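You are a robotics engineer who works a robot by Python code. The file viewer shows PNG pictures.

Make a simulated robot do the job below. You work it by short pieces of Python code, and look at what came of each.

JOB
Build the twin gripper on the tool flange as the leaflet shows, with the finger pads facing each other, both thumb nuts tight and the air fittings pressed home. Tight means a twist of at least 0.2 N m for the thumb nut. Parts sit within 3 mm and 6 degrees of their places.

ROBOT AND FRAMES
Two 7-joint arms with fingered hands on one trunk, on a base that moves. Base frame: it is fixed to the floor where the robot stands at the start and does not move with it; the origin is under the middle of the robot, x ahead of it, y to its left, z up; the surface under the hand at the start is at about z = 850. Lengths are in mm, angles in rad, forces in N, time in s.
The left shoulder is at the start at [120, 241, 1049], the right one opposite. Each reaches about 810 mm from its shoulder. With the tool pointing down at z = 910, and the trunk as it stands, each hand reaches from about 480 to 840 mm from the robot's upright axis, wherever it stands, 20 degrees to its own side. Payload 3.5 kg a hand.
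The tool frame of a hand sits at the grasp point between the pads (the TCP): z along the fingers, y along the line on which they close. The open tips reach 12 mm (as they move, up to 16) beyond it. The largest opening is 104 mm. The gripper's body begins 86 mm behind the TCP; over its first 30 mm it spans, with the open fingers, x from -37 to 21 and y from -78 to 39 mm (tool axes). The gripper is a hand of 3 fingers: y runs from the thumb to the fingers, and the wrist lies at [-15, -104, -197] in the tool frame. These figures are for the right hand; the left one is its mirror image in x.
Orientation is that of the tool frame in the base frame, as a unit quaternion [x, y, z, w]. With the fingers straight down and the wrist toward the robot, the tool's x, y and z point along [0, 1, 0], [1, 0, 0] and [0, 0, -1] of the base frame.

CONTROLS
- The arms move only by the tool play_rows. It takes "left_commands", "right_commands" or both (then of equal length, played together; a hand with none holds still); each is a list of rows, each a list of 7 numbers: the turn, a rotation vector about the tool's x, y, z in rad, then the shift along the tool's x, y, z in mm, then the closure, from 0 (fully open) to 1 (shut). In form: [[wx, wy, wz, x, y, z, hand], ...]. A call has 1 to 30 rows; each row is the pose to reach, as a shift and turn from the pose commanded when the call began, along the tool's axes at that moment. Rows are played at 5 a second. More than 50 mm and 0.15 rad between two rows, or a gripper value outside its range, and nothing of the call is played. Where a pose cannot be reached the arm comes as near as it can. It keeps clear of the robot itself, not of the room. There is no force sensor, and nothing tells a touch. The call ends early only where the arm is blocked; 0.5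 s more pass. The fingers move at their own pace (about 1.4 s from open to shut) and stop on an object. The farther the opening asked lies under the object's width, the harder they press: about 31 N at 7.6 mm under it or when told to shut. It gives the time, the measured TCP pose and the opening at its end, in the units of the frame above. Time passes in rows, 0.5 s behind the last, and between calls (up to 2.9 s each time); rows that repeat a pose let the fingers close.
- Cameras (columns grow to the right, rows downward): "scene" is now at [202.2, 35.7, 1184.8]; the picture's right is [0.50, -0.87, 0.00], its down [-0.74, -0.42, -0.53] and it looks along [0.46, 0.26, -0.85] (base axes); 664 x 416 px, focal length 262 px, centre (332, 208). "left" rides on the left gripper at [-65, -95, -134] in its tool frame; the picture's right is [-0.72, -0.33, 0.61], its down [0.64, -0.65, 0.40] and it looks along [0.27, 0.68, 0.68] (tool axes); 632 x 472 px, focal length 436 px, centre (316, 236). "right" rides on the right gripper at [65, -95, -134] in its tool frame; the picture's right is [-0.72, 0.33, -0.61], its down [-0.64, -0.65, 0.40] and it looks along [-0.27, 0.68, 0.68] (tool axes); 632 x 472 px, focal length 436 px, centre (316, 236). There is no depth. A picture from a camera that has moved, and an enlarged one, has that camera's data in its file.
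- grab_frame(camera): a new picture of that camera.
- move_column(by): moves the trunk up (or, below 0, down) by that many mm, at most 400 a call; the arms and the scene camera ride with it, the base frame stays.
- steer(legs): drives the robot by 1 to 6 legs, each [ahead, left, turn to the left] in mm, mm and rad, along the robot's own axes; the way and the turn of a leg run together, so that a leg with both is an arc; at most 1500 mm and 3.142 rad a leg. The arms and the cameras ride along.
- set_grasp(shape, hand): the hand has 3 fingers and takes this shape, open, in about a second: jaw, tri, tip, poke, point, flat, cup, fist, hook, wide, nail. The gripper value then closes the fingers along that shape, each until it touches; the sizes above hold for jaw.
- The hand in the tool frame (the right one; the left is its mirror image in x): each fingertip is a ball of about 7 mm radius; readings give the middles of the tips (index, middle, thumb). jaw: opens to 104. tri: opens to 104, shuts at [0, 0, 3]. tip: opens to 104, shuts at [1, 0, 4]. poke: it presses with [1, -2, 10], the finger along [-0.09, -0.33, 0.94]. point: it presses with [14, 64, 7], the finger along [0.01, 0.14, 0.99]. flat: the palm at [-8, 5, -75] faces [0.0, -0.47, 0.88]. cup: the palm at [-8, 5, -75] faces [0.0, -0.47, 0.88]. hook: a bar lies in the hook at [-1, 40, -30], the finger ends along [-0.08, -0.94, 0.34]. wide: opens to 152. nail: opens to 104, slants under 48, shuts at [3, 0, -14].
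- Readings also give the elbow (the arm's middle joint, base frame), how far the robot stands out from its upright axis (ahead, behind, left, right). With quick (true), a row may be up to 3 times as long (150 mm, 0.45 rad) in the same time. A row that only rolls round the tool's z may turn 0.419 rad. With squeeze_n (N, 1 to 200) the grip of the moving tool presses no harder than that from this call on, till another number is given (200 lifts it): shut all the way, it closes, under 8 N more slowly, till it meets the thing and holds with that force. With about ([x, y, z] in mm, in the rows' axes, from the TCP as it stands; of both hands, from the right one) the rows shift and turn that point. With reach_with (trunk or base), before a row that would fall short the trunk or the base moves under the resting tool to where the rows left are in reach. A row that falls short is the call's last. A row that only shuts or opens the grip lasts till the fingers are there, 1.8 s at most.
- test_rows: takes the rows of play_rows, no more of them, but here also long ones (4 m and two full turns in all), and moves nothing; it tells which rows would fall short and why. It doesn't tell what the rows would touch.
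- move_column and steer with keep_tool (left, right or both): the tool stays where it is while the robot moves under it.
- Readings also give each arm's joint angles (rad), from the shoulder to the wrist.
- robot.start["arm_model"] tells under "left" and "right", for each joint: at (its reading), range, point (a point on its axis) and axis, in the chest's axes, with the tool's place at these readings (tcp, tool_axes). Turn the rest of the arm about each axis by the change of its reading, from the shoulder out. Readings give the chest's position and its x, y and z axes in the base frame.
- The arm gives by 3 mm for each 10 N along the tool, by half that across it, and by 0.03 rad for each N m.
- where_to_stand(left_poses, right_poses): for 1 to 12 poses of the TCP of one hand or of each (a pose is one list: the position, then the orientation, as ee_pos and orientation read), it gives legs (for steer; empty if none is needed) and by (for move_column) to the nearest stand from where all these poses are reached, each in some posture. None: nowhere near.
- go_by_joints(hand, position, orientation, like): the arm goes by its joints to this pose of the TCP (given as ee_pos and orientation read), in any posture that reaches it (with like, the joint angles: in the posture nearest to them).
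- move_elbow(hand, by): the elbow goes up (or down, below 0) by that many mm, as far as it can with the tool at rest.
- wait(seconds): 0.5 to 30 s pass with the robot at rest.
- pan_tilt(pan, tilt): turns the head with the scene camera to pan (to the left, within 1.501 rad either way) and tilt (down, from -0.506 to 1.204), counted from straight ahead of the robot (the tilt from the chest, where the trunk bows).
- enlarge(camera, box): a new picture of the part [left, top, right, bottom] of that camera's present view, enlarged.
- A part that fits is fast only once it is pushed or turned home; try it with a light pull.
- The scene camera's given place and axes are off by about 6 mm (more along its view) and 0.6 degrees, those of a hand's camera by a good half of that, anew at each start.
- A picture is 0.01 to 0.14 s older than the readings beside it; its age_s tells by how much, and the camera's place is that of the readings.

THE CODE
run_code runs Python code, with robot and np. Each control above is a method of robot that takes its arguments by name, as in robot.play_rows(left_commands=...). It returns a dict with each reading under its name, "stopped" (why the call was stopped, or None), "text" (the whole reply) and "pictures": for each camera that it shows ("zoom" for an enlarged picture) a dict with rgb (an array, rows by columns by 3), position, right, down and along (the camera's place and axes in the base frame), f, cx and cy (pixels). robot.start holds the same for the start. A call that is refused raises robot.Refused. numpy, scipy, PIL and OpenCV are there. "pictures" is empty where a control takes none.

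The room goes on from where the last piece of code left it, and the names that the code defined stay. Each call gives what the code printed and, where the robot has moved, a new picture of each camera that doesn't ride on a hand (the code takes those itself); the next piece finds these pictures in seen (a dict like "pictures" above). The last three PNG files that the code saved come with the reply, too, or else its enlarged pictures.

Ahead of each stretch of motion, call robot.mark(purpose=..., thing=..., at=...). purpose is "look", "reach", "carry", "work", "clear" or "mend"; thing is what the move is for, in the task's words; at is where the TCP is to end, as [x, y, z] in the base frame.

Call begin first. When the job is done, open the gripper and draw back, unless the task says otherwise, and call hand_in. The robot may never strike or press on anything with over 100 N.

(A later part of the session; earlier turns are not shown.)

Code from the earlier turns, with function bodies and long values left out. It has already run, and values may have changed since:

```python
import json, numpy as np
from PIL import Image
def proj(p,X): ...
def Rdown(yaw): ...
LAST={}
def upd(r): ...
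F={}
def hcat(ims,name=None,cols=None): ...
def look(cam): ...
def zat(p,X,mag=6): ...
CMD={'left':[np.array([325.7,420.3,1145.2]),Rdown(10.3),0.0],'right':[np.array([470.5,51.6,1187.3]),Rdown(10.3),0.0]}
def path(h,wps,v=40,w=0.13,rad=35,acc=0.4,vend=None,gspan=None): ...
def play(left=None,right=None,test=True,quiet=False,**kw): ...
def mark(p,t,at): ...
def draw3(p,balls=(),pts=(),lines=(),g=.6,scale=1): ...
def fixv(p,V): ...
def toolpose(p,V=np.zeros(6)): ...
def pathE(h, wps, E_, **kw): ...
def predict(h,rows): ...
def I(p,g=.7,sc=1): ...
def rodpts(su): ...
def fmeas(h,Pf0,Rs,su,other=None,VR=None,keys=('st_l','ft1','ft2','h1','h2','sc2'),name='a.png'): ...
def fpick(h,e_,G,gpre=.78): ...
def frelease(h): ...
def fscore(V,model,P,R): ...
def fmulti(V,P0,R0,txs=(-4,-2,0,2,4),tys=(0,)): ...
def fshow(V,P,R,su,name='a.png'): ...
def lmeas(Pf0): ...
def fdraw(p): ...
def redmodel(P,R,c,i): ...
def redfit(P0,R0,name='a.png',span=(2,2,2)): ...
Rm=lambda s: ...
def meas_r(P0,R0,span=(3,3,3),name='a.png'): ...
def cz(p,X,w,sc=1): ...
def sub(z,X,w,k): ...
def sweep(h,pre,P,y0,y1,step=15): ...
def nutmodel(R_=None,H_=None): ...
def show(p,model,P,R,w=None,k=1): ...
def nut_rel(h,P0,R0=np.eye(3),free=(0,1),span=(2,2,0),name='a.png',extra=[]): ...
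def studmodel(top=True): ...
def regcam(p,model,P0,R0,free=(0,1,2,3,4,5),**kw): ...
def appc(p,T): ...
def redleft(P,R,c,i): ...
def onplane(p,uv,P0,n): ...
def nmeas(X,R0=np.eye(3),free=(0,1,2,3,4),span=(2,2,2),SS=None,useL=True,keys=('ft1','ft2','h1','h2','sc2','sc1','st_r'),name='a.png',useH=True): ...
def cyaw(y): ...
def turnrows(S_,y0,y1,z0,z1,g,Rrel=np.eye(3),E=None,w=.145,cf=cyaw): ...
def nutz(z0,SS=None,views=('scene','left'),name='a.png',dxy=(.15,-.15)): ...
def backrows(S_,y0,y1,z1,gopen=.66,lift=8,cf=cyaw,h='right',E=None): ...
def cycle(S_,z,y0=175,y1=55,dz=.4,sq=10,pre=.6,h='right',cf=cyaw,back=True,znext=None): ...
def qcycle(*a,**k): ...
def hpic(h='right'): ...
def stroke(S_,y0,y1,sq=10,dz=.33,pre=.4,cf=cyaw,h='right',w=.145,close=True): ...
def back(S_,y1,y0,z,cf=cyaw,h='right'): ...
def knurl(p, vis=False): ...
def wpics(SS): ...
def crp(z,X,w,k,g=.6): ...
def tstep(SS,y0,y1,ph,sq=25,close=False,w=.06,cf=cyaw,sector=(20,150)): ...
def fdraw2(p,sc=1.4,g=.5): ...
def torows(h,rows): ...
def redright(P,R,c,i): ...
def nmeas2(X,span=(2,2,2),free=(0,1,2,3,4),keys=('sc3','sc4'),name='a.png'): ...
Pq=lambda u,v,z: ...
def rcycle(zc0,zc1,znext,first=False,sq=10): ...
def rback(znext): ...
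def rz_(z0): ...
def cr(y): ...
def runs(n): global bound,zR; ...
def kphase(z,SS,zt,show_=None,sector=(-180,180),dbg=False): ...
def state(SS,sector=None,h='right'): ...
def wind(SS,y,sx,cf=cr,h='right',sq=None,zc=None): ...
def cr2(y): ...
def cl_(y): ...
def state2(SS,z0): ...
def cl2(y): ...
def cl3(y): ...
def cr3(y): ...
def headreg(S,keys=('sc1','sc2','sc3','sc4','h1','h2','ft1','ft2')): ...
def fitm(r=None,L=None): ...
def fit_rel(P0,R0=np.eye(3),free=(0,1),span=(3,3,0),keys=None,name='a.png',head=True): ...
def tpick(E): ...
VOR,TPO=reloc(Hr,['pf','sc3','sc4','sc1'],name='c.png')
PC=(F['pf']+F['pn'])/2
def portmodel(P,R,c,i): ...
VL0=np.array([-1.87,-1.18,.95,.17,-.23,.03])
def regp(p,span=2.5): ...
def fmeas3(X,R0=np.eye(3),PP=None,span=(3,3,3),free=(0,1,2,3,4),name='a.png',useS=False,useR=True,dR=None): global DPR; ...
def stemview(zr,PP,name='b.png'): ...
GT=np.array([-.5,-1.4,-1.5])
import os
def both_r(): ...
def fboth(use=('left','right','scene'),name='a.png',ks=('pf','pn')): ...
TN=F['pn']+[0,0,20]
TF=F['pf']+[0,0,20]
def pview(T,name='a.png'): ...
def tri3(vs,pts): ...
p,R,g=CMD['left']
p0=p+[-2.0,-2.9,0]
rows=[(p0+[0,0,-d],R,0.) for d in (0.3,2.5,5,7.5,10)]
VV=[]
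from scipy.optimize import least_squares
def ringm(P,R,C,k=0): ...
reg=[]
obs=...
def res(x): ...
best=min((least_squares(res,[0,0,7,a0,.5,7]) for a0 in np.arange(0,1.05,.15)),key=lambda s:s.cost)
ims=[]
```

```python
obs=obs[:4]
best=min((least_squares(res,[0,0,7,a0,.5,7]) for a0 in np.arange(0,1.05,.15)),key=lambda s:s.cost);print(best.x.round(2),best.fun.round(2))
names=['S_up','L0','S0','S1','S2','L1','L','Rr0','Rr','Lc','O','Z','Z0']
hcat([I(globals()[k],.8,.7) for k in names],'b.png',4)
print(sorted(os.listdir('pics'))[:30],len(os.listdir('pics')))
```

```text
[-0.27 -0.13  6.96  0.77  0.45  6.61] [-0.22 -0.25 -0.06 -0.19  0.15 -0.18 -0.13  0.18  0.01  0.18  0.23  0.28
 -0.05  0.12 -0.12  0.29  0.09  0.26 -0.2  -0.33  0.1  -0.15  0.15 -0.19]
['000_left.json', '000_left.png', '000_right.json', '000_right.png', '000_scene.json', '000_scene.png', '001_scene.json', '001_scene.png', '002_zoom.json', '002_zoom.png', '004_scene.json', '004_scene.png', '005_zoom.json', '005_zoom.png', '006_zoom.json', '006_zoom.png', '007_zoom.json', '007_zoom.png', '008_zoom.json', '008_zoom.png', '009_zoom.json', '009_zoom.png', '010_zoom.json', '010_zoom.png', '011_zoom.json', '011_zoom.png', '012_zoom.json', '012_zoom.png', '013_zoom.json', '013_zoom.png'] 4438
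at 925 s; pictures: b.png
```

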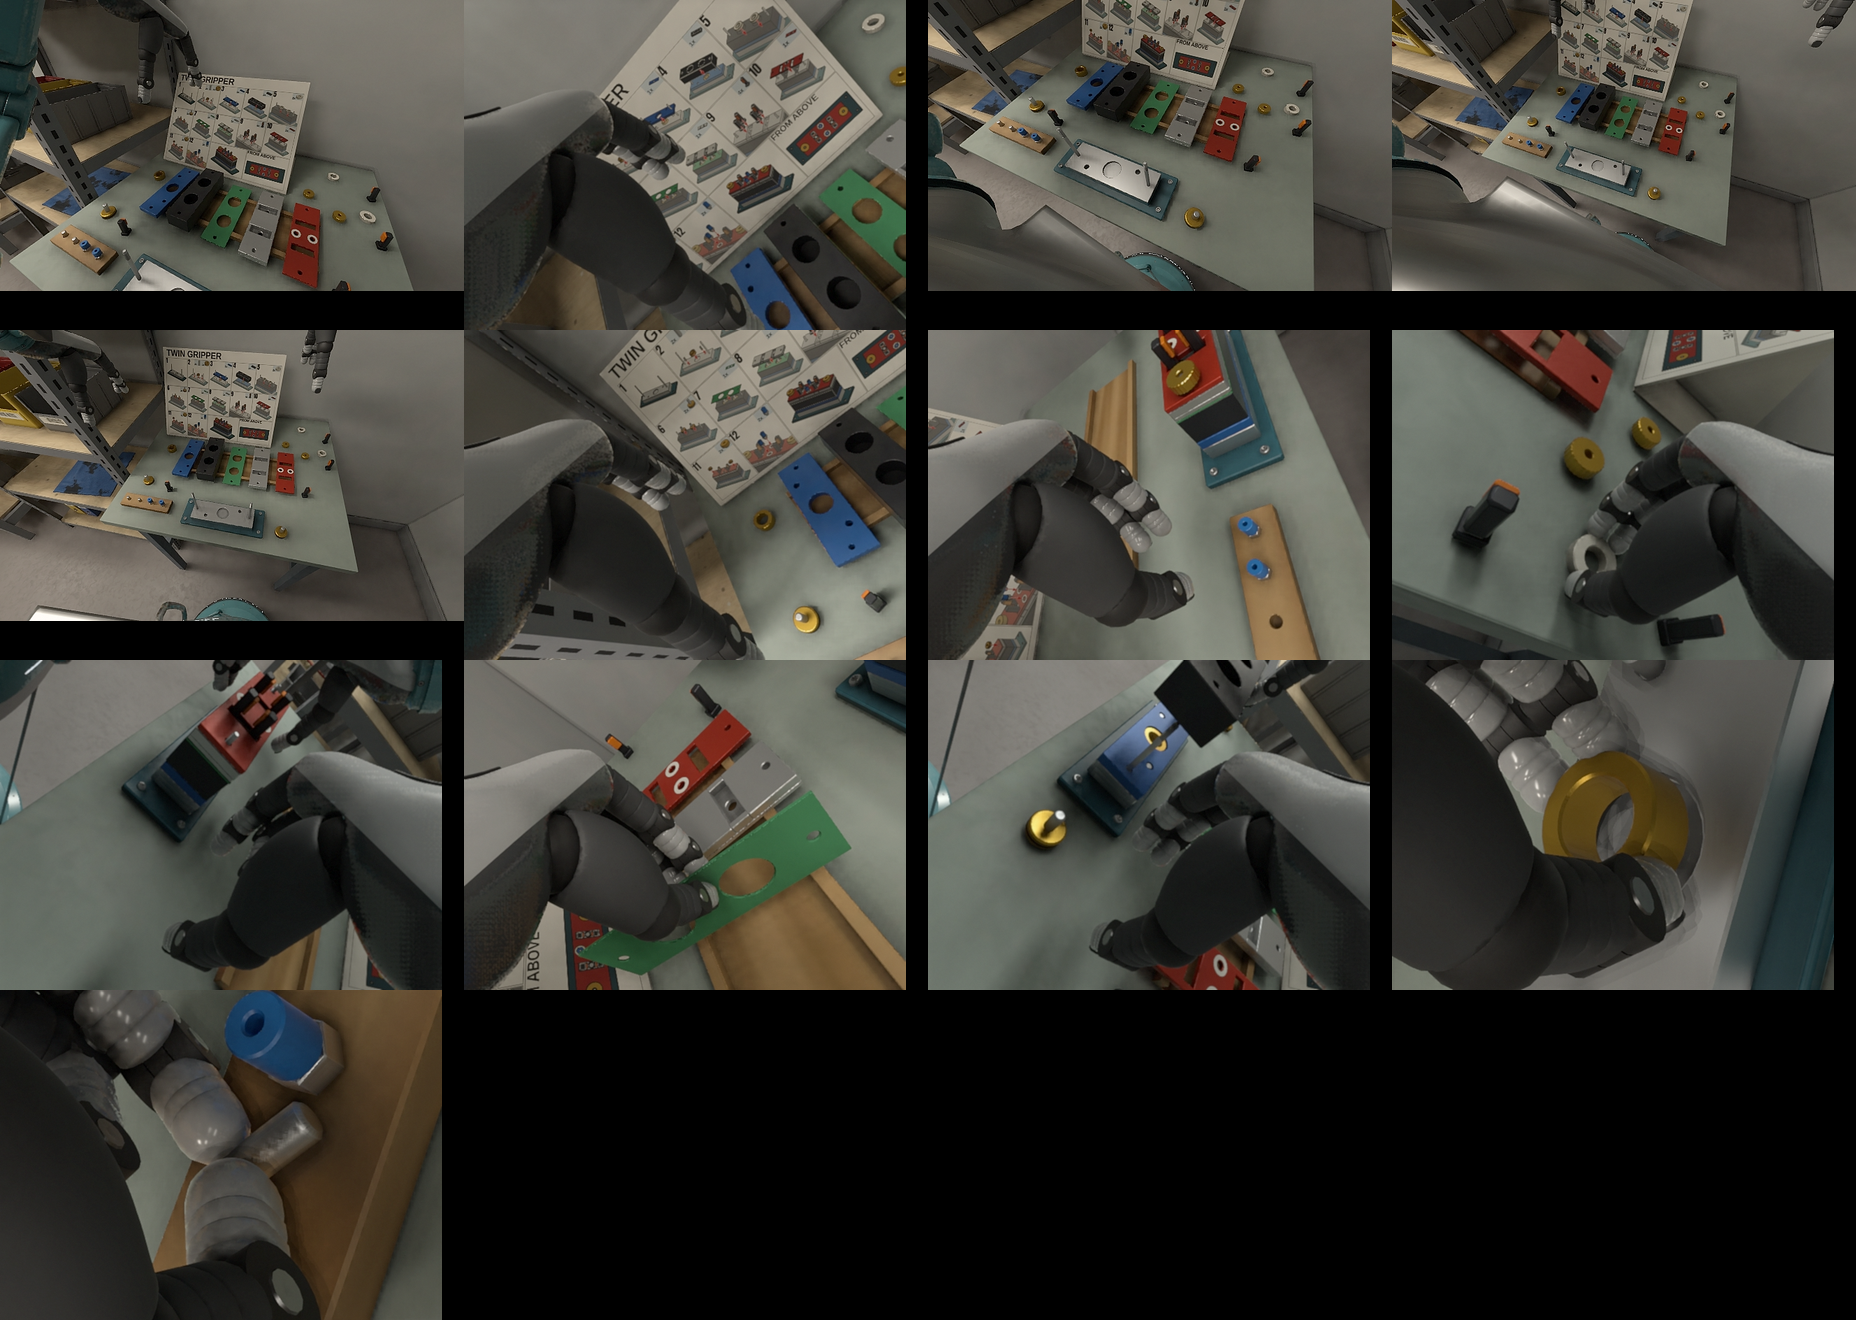

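```python
p,R,g=CMD['left']
mark('work','air fitting',p0+[0,0,-4])
play(left=[(p+[0,0,-1.5],R,0.),(p+[0,0,-3.2],R,0.)])
z=fixv(zat(look('left'),F['pn']+[0,0,5],6),VL0);u,w=proj(z,F['pn']+[0,0,5]);h=130
im1=I(z,.65).crop((int(u)-h,int(w)-h,int(u)+h,int(w)+h)).resize((660,660),Image.LANCZOS)
p1=p0+(F['pf']-F['pn'])+[0.4,0,0]
mark('reach','air fitting',p1)
rows=path('left',[(p0+[0,0,10],None),(p1+[0,0,10],None),(p1+[0,0,0.5],None)],v=12,rad=7,vend=4,acc=.5)
print([r_[0].round(1) for r_ in rows]);predict('left',rows)
play(left=rows)
vs=pview(TF)
ims=[im1]
for v in vs:
    u,w=proj(v,TF+[0,0,5]);im=I(v,.7).crop((int(u)-110,int(w)-110,int(u)+110,int(w)+110)).resize((660,660),Image.LANCZOS);ims.append(im);print(int(u)-110,int(w)-110)
hcat(ims[1:],'b.png');im1.save('c.png')
```

```text
t=925.8 n=2 left cmd [272.8 178.6 968.7] err [-1.3 -0.1 10.1] rot [-1.  4. -3.] gap 0.1 tips [[-2.3, 0.0, 3.0], [9.8, -3.2, -47.0], [-6.6, -3.5, -41.3]] elbow [264.9, 454.1, 1085.4] q [1.936, 0.407, -1.381, 1.688, 2.548, -1.726, -1.346]
{"left joints allow a turn about the tool's z of": [1.745, -4.887]}
[array([272.8, 178.6, 974.6]), array([272.9, 178.7, 986.4]), array([279.1, 179.3, 991.9]), array([290.9, 180.4, 991.9]), array([302.4, 181.6, 991.2]), array([304.9, 181.8, 986.4]), array([304.9, 181.8, 982.4])]
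min clear post/leaflet/stud, elbow z [  66.  174.   94. 1085.] end q [ 1.94  0.35 -1.39  1.51  2.53 -1.82 -1.42] elbow [ 271.  439. 1090.]
t=927.5 n=7 left cmd [304.9 181.8 982.4] err [ 1.2 -0.7  0.7] rot [ 2. -0. -2.] gap 0.1 tips [[-1.1, 1.3, 3.4], [9.8, -3.2, -47.0], [-6.6, -3.5, -41.3]] elbow [275.9, 439.2, 1090.6] q [1.96, 0.353, -1.391, 1.524, 2.539, -1.813, -1.408]
{"left joints allow a turn about the tool's z of": [1.396, -4.887]}
ball centre - top [-0.4 -3.1 12.3] EP - top [-1.6 -2.8  5.7] shift [1.   0.27]
202 128
237 121
222 85
at 928 s; pictures: scene, a.png, b.png, c.png
```

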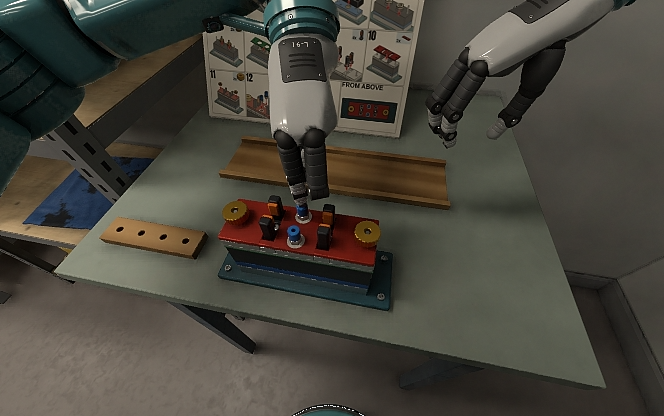

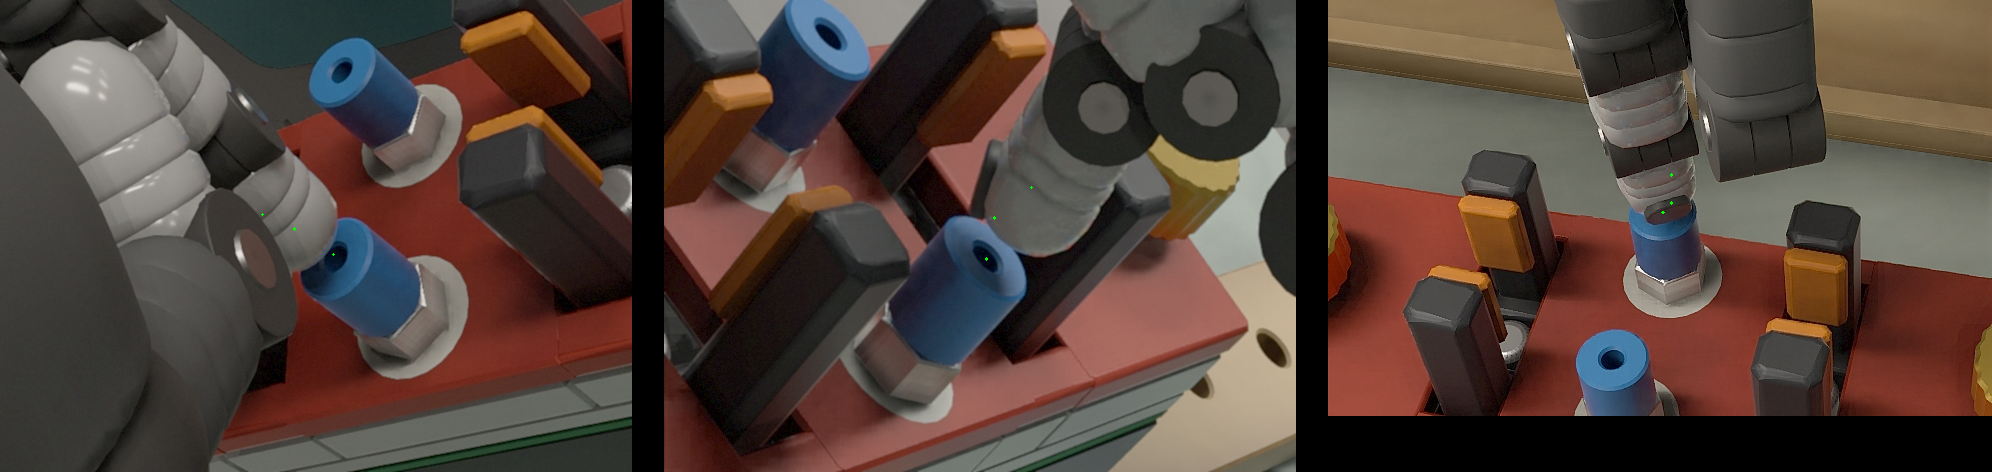

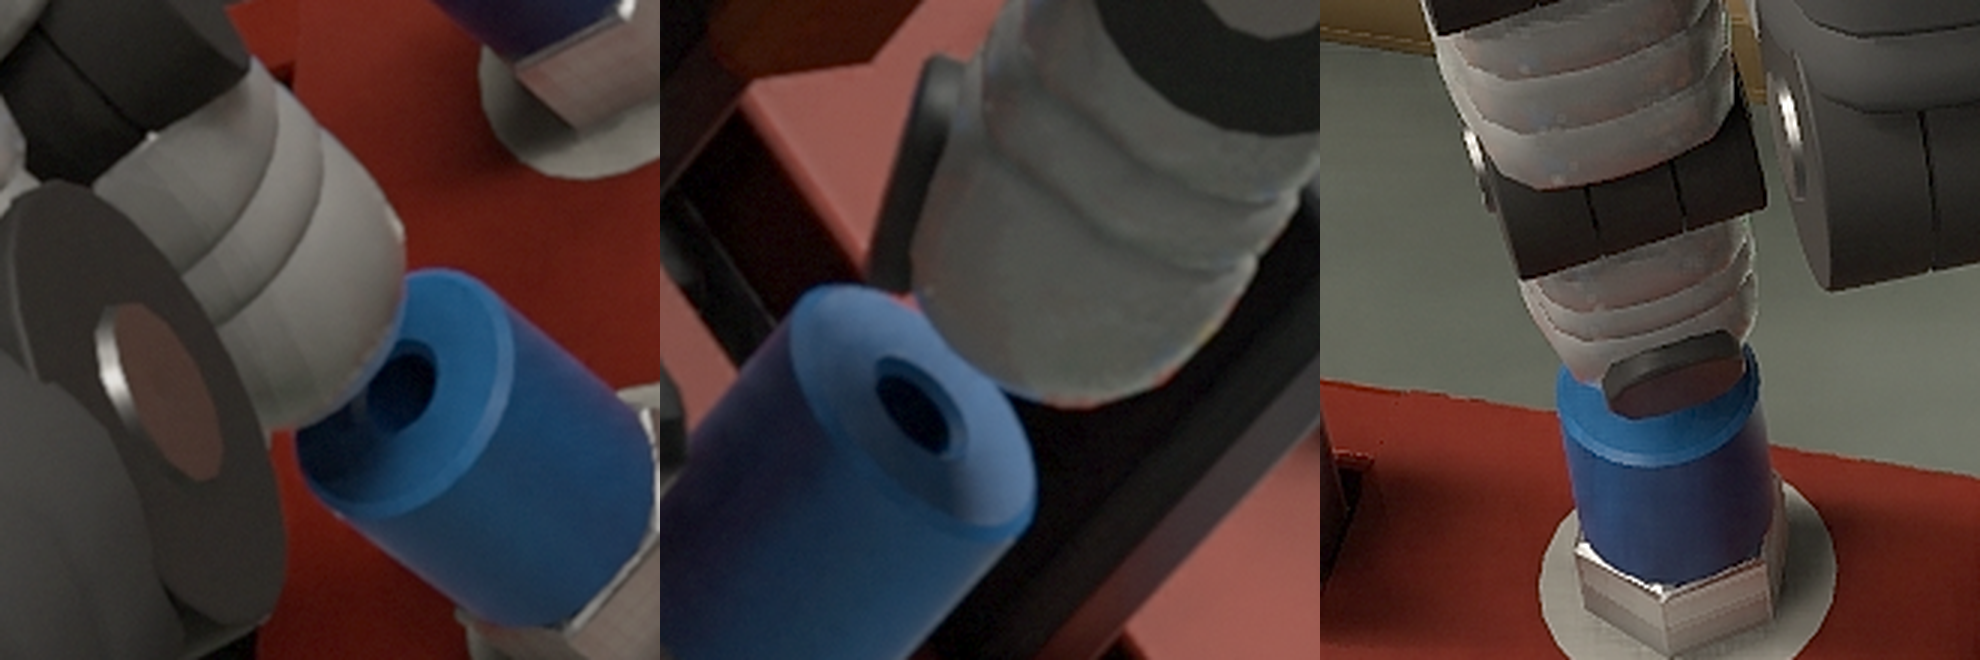

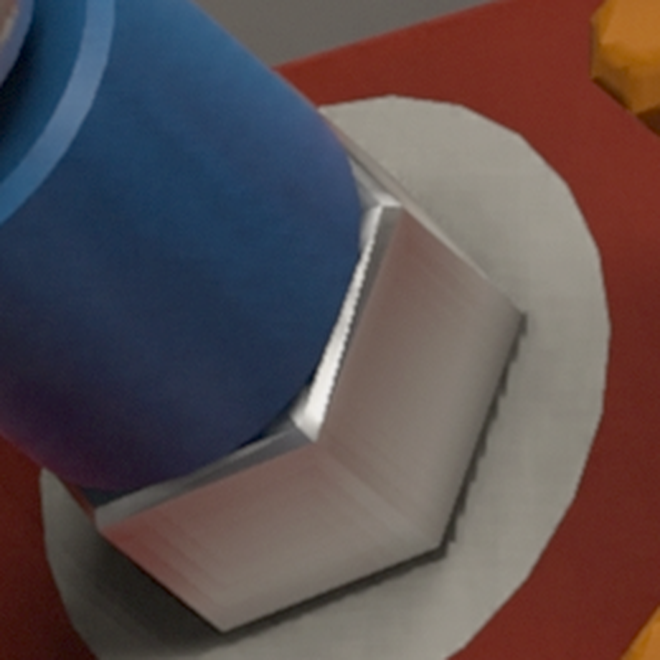

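```python
o1=proj(vs[1],TF)-np.array([237+255/3,121+405/3]);o2=proj(vs[2],TF)-np.array([222+338/3,85+388/3])
Bc=tri3(vs,[(280,218),np.array([379,199])+o1,np.array([327,182])+o2]);d=Bc-TF;print(d)
assert np.abs(d[:2]).max()<3 and 8<d[2]<12
p,R,g=CMD['left'];p2=p-np.r_[d[:2],0]
D=d[2]-7+11.5
rows=[(p2+[0,0,-x],R,0.) for x in np.r_[0.6,np.linspace(3,D,5),D]]
mark('work','air fitting',p2+[0,0,-d[2]+7])
play(left=rows)
vs=pview(TF)
```

```text
[-0.13306189 -0.28101814 10.76959143]
t=929.1 n=7 left cmd [305.1 182.1 967.2] err [-2.  -2.  11.8] rot [-4.  6. -2.] gap 0.1 tips [[-2.0, -0.1, 3.7], [9.8, -3.2, -47.0], [-6.6, -3.5, -41.3]] elbow [276.0, 439.5, 1083.3] q [1.943, 0.354, -1.386, 1.527, 2.529, -1.808, -1.414]
{"left joints allow a turn about the tool's z of": [1.396, -4.887]}
ball centre - top [-1.4 -2.7  7.5] EP - top [-3.3 -3.9  1.4] shift [2.23 0.34]
at 929 s; pictures: scene, a.png
```

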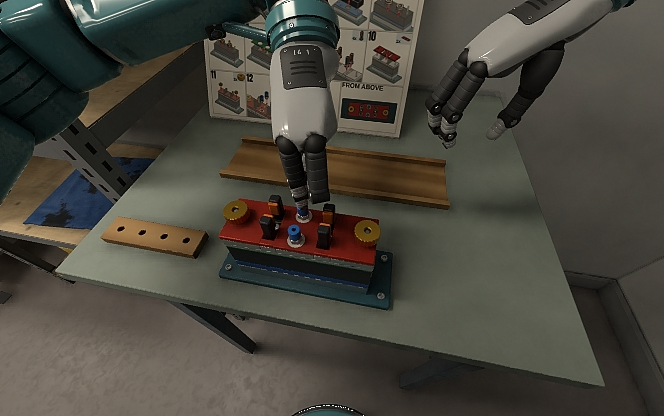

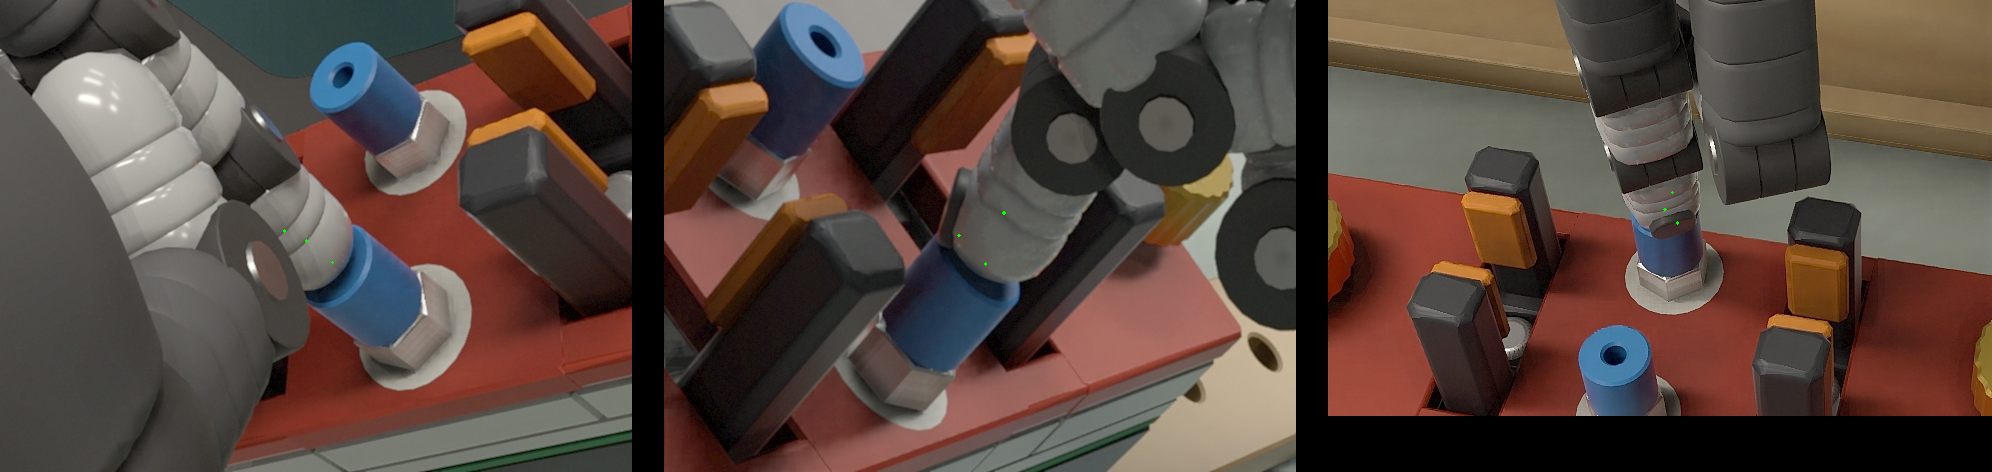

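```python
print(GT)
p,R,g=CMD['left'];up=np.r_[F['pf'][:2]+[1,0],1018]
mark('clear','air fitting',up)
play(left=path('left',[(p+[0,0,22],None),(up,Rdown(-146))],v=16,w=.09,rad=10,acc=.5))
B1=fboth(('left','right'))
mark('reach','air fitting',TF)
upd(robot.set_grasp(shape='tip',hand='left'));CMD['left'][2]=0
print(LAST['left_fingertips'],LAST['left_ee_pos'])
```

```text
[-0.5 -1.4 -1.5]
t=930.8 n=6 left cmd [ 301.7  183.2 1018. ] err [-1.   0.2 -0.7] rot [ 4.  3. -1.] gap 0.1 tips [[-2.1, 1.4, 3.1], [9.8, -3.2, -47.0], [-6.6, -3.5, -41.3]] elbow [259.1, 456.3, 1125.8] q [2.073, 0.412, -1.34, 1.656, 2.464, -1.723, -1.272]
{"left joints allow a turn about the tool's z of": [1.745, -4.712]}
pf top-port [-2.000e-02 -1.700e-01  2.023e+01] axis [-0.021 -0.025  0.999]
pn top-port [-0.21 -0.11 20.15] axis [0.001 0.002 1.   ]
[[-0.4, 54.1, 3.9], [9.8, -3.2, -47.0], [-0.8, -57.6, 1.6]] [300.8, 183.2, 1017.2]
at 932 s; pictures: scene, a.png
```

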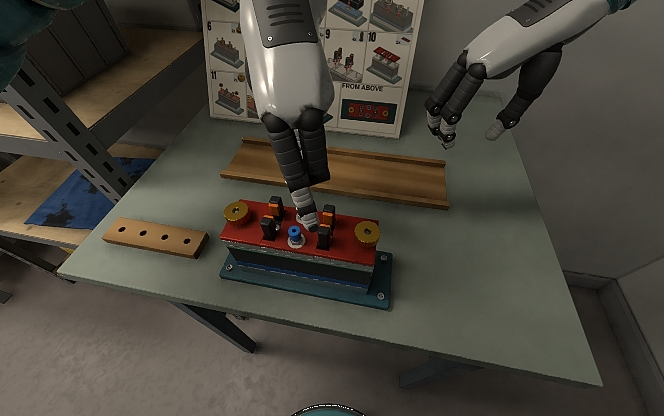

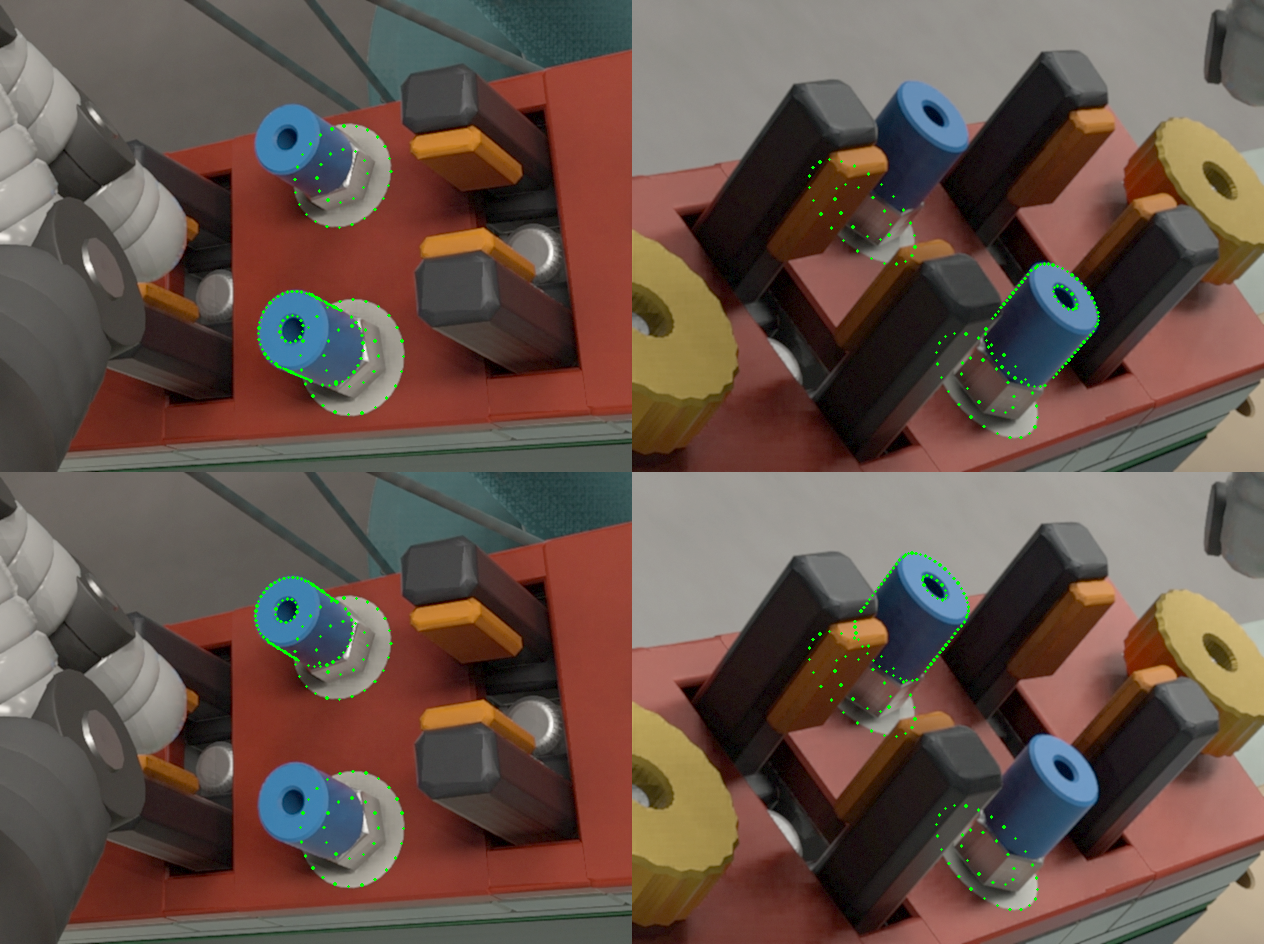

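```python
c_=np.array([2.4,2.0,1.0]);Rq=Rdown(-146)
rows=pathE('left',[(TF+c_+[0,0,26],Rq,.8),(TF+c_+[0,0,13],Rq,.8)],GT,v=12,rad=3,vend=5,acc=.9)
mark('reach','air fitting',rows[-1][0]-[0,0,13])
play(left=rows)
def gview(T,name='a.png'):
    H=look('left');zl,dl=regp(fixv(zat(H,T-[0,0,6],3),VL0));TP=toolpose(H,VL0);TP=(TP[0]-np.r_[dl,0],TP[1])
    E_=TP[1].T@(T-TP[0]);print('top in tool',E_.round(1),'shift',dl)
    vs=[zl,fixv(zat(look('right'),T,6),VOR),zat(look('scene'),T,6)]
    hcat([draw3(v,pts=[T]) for v in vs],name);return E_
E_=gview(TF)
```

```text
t=933.8 n=8 left cmd [302.2 184.  979.8] err [-0.8  0.4  0. ] rot [ 5.  4. -1.] gap 21.0 tips [[-1.4, 14.3, 2.9], [8.2, -4.1, -48.3], [-0.8, -14.2, 1.7]] elbow [258.9, 459.7, 1109.2] q [2.012, 0.436, -1.386, 1.714, 2.403, -1.663, -1.307]
{"left joints allow a turn about the tool's z of": [1.92, -4.712]}
top in tool [-0.6 -1.4 12.2] shift [1.37 0.01]
at 934 s; pictures: scene, a.png
```

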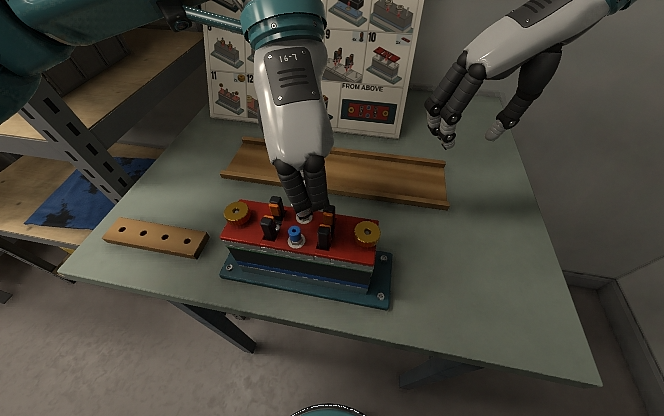

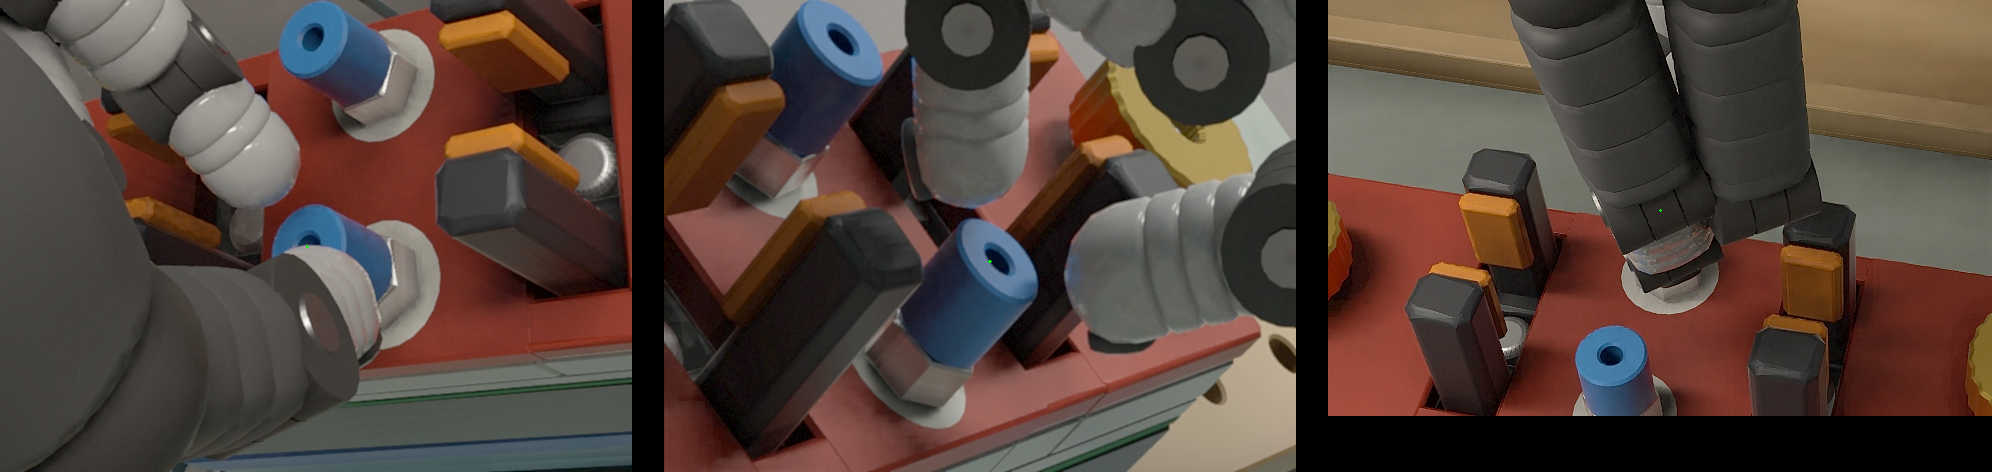

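```python
p,R,g=CMD['left'];p3=p+R@(E_-GT)
mark('reach','air fitting',p3)
play(left=path('left',[(p3,None)],v=6,vend=2.5,acc=.8),quiet=True)
mark('work','air fitting',p3+[0,0,4])
play(left=[(p3,R,1.)]*4,test=False,squeeze_n=3)
Pa,Ra,va=fmeas3(TF,PP=F['pf'],span=(2,2,3),name='c.png')
play(left=[(p3+[0,0,d],R,1.) for d in(1.5,3,4)],test=False)
Pb,Rb,vb=fmeas3(TF+[0,0,1.5],PP=F['pf'],span=(2,2,4))
stemview(vb[1],F['pf'])
```

```text
{"left joints allow a turn about the tool's z of": [1.92, -4.712]}
t=936.5 n=4 left cmd [302.2 184.1 966.1] err [-1.   0.7 -0.3] rot [ 5.  4. -1.] gap 11.5 tips [[-0.7, 10.0, 4.5], [8.6, -3.9, -52.8], [0.2, -13.4, 2.0]] elbow [259.9, 465.0, 1098.1] q [1.984, 0.443, -1.395, 1.735, 2.375, -1.646, -1.314]
{"left joints allow a turn about the tool's z of": [1.92, -4.712]}
shifts [ 2.62 -1.06] [0.01 2.08]
fit P [300.72 182.84 967.43] d [ 0.   -0.39  0.13] rot deg [ 1.47 -0.3   0.  ] inl [0.68, 0.91]
top-port [ 0.   -0.39 20.13] stem tip-port [ 0.14  0.28 -5.86] axis [-0.005 -0.026  1.   ] in tool [-0.06 -0.72 -1.47]
t=937.5 n=3 left cmd [302.2 184.1 970.1] err [-0.2  0.5 -1.2] rot [ 5.  4. -1.] gap 11.5 tips [[-0.7, 10.0, 4.5], [8.6, -3.9, -52.8], [0.2, -13.4, 2.0]] elbow [255.1, 463.3, 1103.1] q [1.99, 0.442, -1.389, 1.73, 2.381, -1.651, -1.309]
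{"left joints allow a turn about the tool's z of": [1.92, -4.712]}
shifts [ 0.73 -0.14] [0.04 2.11]
fit P [300.74 183.07 967.4 ] d [ 0.02 -0.16  0.1 ] rot deg [ 1.23 -0.35  0.  ] inl [0.69, 0.77]
top-port [ 2.00e-02 -1.60e-01  2.01e+01] stem tip-port [ 0.18  0.39 -5.9 ] axis [-0.006 -0.021  1.   ] in tool [-0.24 -1.14  2.06]
at 938 s; pictures: scene, c.png, a.png, b.png
```

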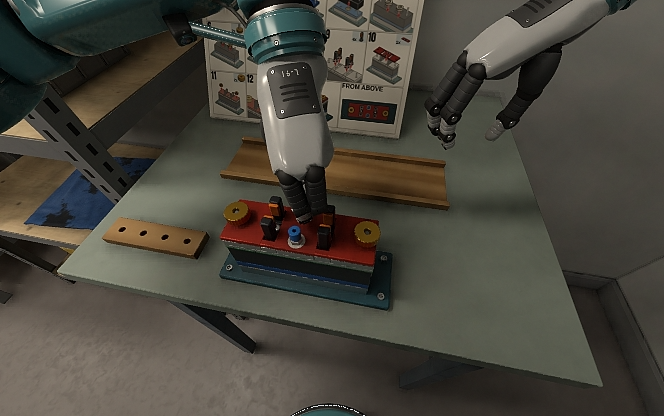

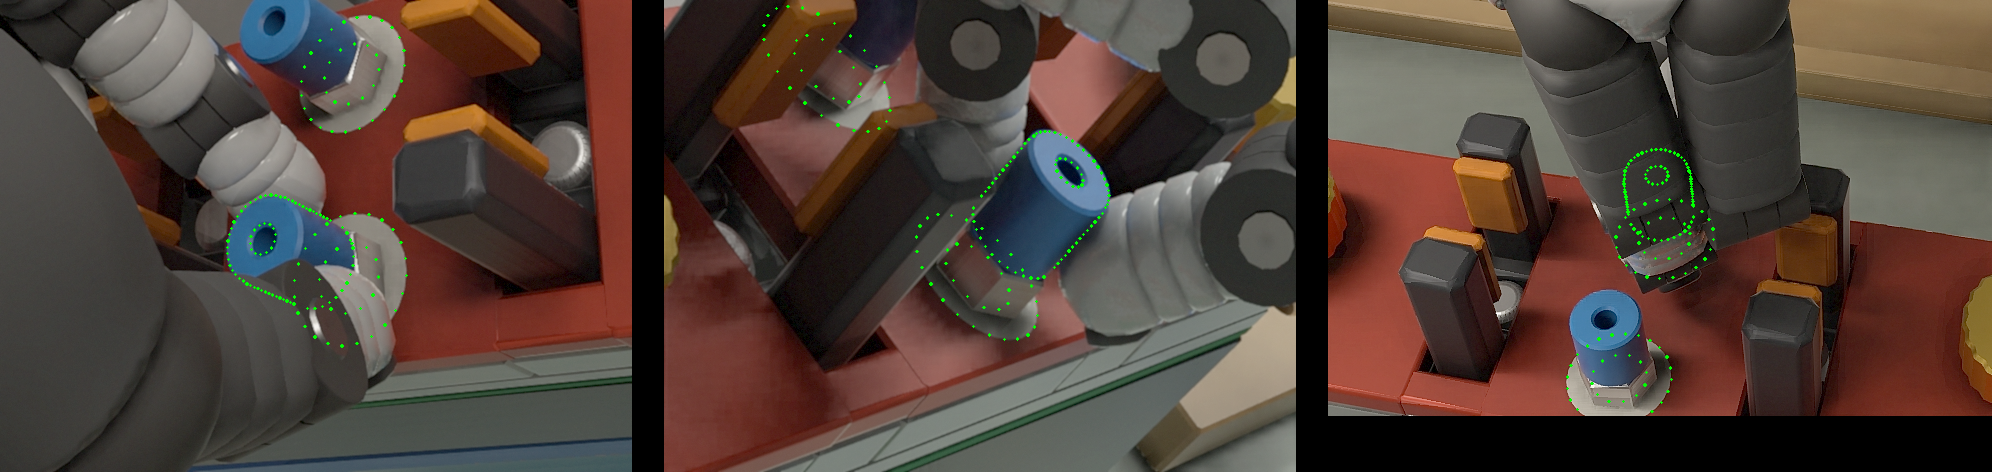

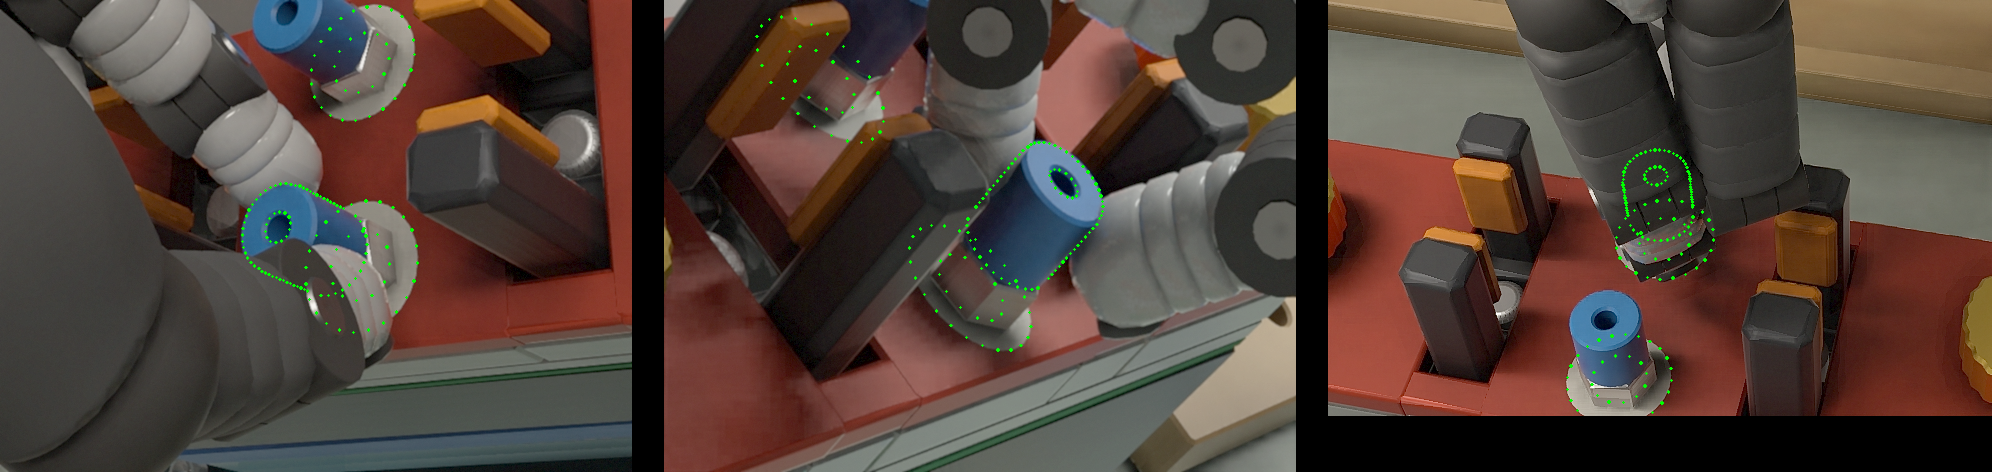

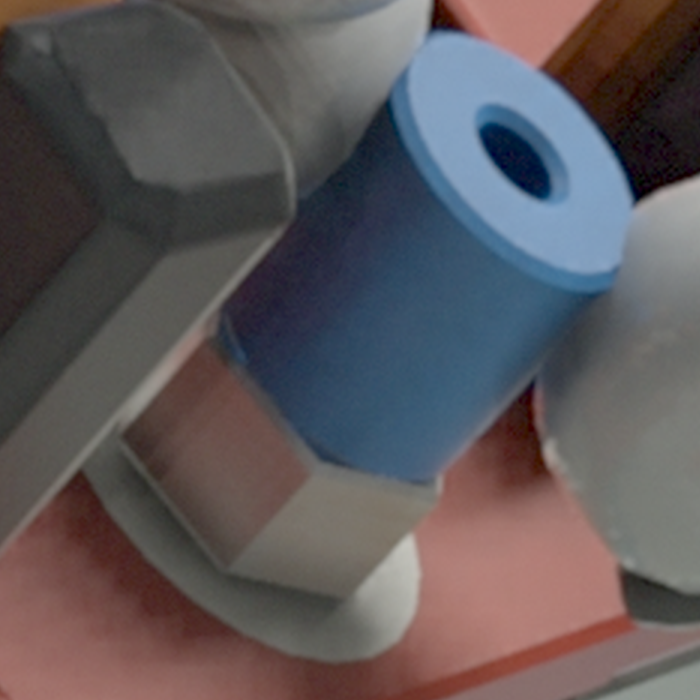

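```python
p,R,g=CMD['left'];Rq=Rdown(-152)
gp=p3+Rdown(-146)@GT+(F['pn']-F['pf'])   # commanded place of the pinch point at the near fitting
mark('reach','air fitting',gp-Rq@GT)
play(left=[(p,R,.8)],test=False,squeeze_n=200,quiet=True)
rows=pathE('left',[(p+R@GT+[0,0,20],R),(gp+[0,0,24],Rq),(gp+[0,0,13],Rq)],GT,v=12,rad=7,vend=5,acc=.6)
print([r_[0].round(1) for r_ in rows])
play(left=rows)
E_=gview(TN)
```

```text
{"left joints allow a turn about the tool's z of": [1.92, -4.712]}
[array([302.2, 184.1, 976.5]), array([301.5, 184.1, 986.7]), array([294.2, 183.4, 990.1]), array([283.5, 182.3, 990.1]), array([273.1, 181.3, 989.3]), array([270.3, 181. , 983.6]), array([270.3, 181. , 979.1])]
t=940.8 n=7 left cmd [270.3 181.  979.1] err [-0.3 -1.  -0.6] rot [ 4. -0.  4.] gap 19.6 tips [[0.2, 17.9, 4.1], [9.0, -2.7, -47.0], [0.2, -19.0, 2.8]] elbow [257.5, 463.2, 1107.0] q [1.998, 0.442, -1.358, 1.833, 2.419, -1.655, -1.295]
{"left joints allow a turn about the tool's z of": [1.92, -1.92]}
top in tool [-0.  -1.5 12.7] shift [ 1.13 -0.14]
at 941 s; pictures: scene, a.png
```

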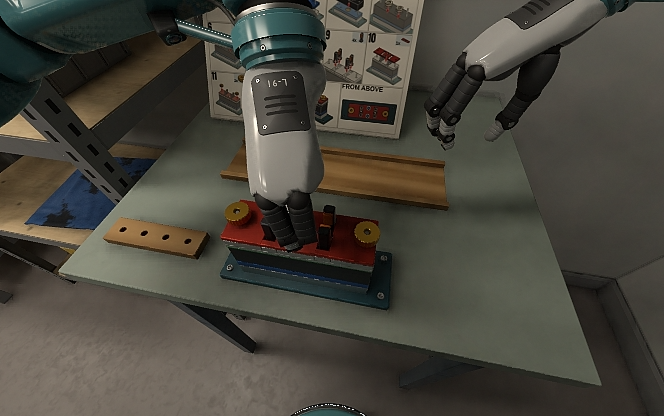

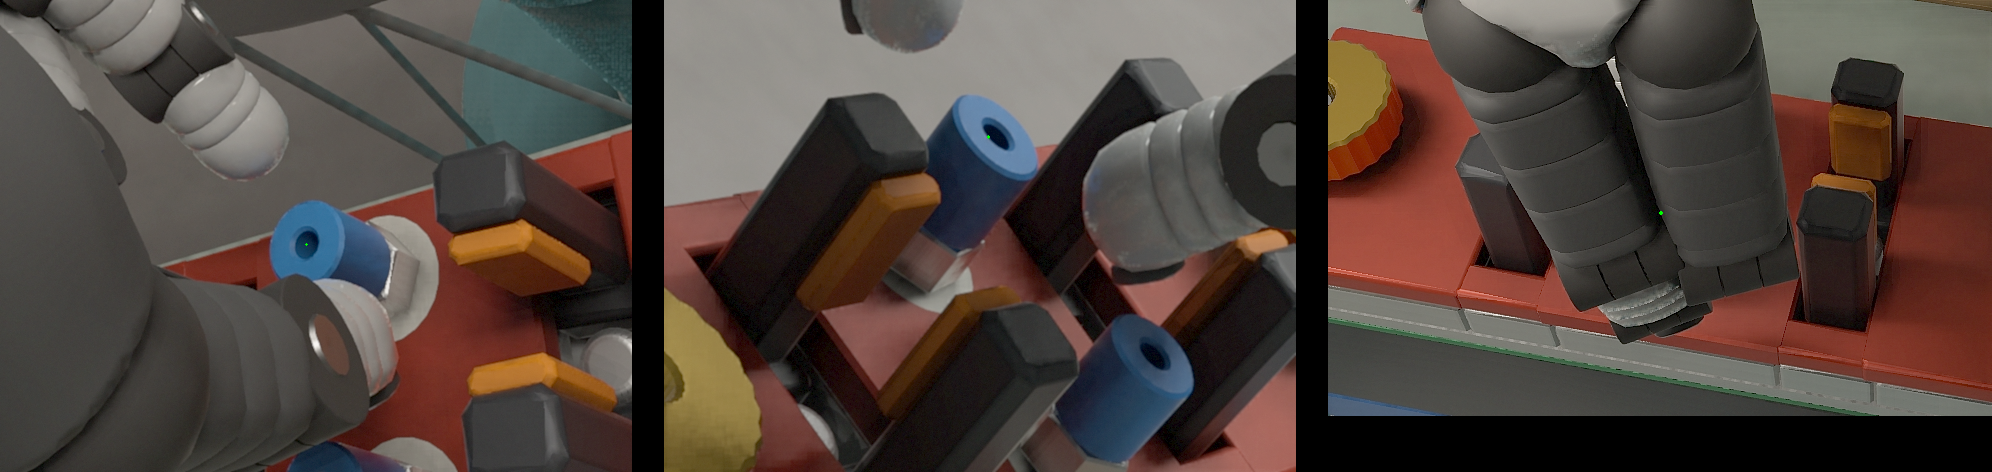

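```python
p,R,g=CMD['left'];p3=p+R@(E_-GT)
mark('reach','air fitting',p3)
play(left=[(a,b,.84) for a,b,_ in path('left',[(p3,None)],v=6,vend=2.5,acc=.8)],quiet=True)
mark('work','air fitting',p3+[0,0,4])
play(left=[(p3,R,1.)]*4,test=False,squeeze_n=3)
o=both_r()
Pa,Ra,va=fmeas3(TN,PP=F['pn'],span=(2,2,3),name='c.png',dR=np.r_[o[0][:2],0])
play(left=[(p3+[0,0,d],R,1.) for d in(1.5,3,4)],test=False)
o=both_r()
Pb,Rb,vb=fmeas3(TN+[0,0,1.5],PP=F['pn'],span=(2,2,4),dR=np.r_[o[0][:2],0])
stemview(vb[1],F['pn'])
```

```text
{"left joints allow a turn about the tool's z of": [1.92, -1.92]}
t=943.3 n=4 left cmd [270.6 180.7 964.9] err [-0.6  0.5  0.2] rot [3. 1. 3.] gap 10.4 tips [[-0.6, 11.3, 3.8], [8.7, -3.5, -53.8], [0.0, -12.5, 1.8]] elbow [255.9, 464.2, 1101.4] q [1.991, 0.45, -1.389, 1.85, 2.403, -1.628, -1.314]
{"left joints allow a turn about the tool's z of": [1.92, -1.92]}
pf [-0.07  2.56 19.8 ]
pn [-0.47  2.55 19.8 ]
shifts [2.39 0.76] [0.04 2.11]
fit P [268.59 179.71 967.15] d [-0.35 -0.33 -0.15] rot deg [ 1.49 -1.84  0.  ] inl [0.79, 0.83]
top-port [-0.35 -0.33 19.85] stem tip-port [ 0.48  0.34 -6.13] axis [-0.032 -0.026  0.999] in tool [-0.03 -0.82 -2.77]
t=944.0 n=3 left cmd [270.6 180.7 968.9] err [-1.2  1.1 -2.1] rot [ 3. -2.  3.] gap 10.4 tips [[-0.6, 11.3, 3.8], [8.7, -3.5, -53.8], [0.0, -12.5, 1.8]] elbow [257.5, 467.8, 1105.0] q [1.995, 0.449, -1.384, 1.848, 2.407, -1.634, -1.309]
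{"left joints allow a turn about the tool's z of": [1.92, -1.92]}
pf [-0.19  2.75 19.8 ]
pn [-0.73  2.54 19.8 ]
shifts [ 1.02 -0.64] [0.04 2.11]
fit P [268.84 179.86 967.17] d [-0.1  -0.19 -0.13] rot deg [0.36 0.6  0.  ] inl [0.76, 0.77]
top-port [-0.1  -0.19 19.87] stem tip-port [-0.38 -0.02 -6.13] axis [ 0.01  -0.006  1.   ] in tool [-0.15 -1.54 -0.65]
at 944 s; pictures: scene, c.png, a.png, b.png
```

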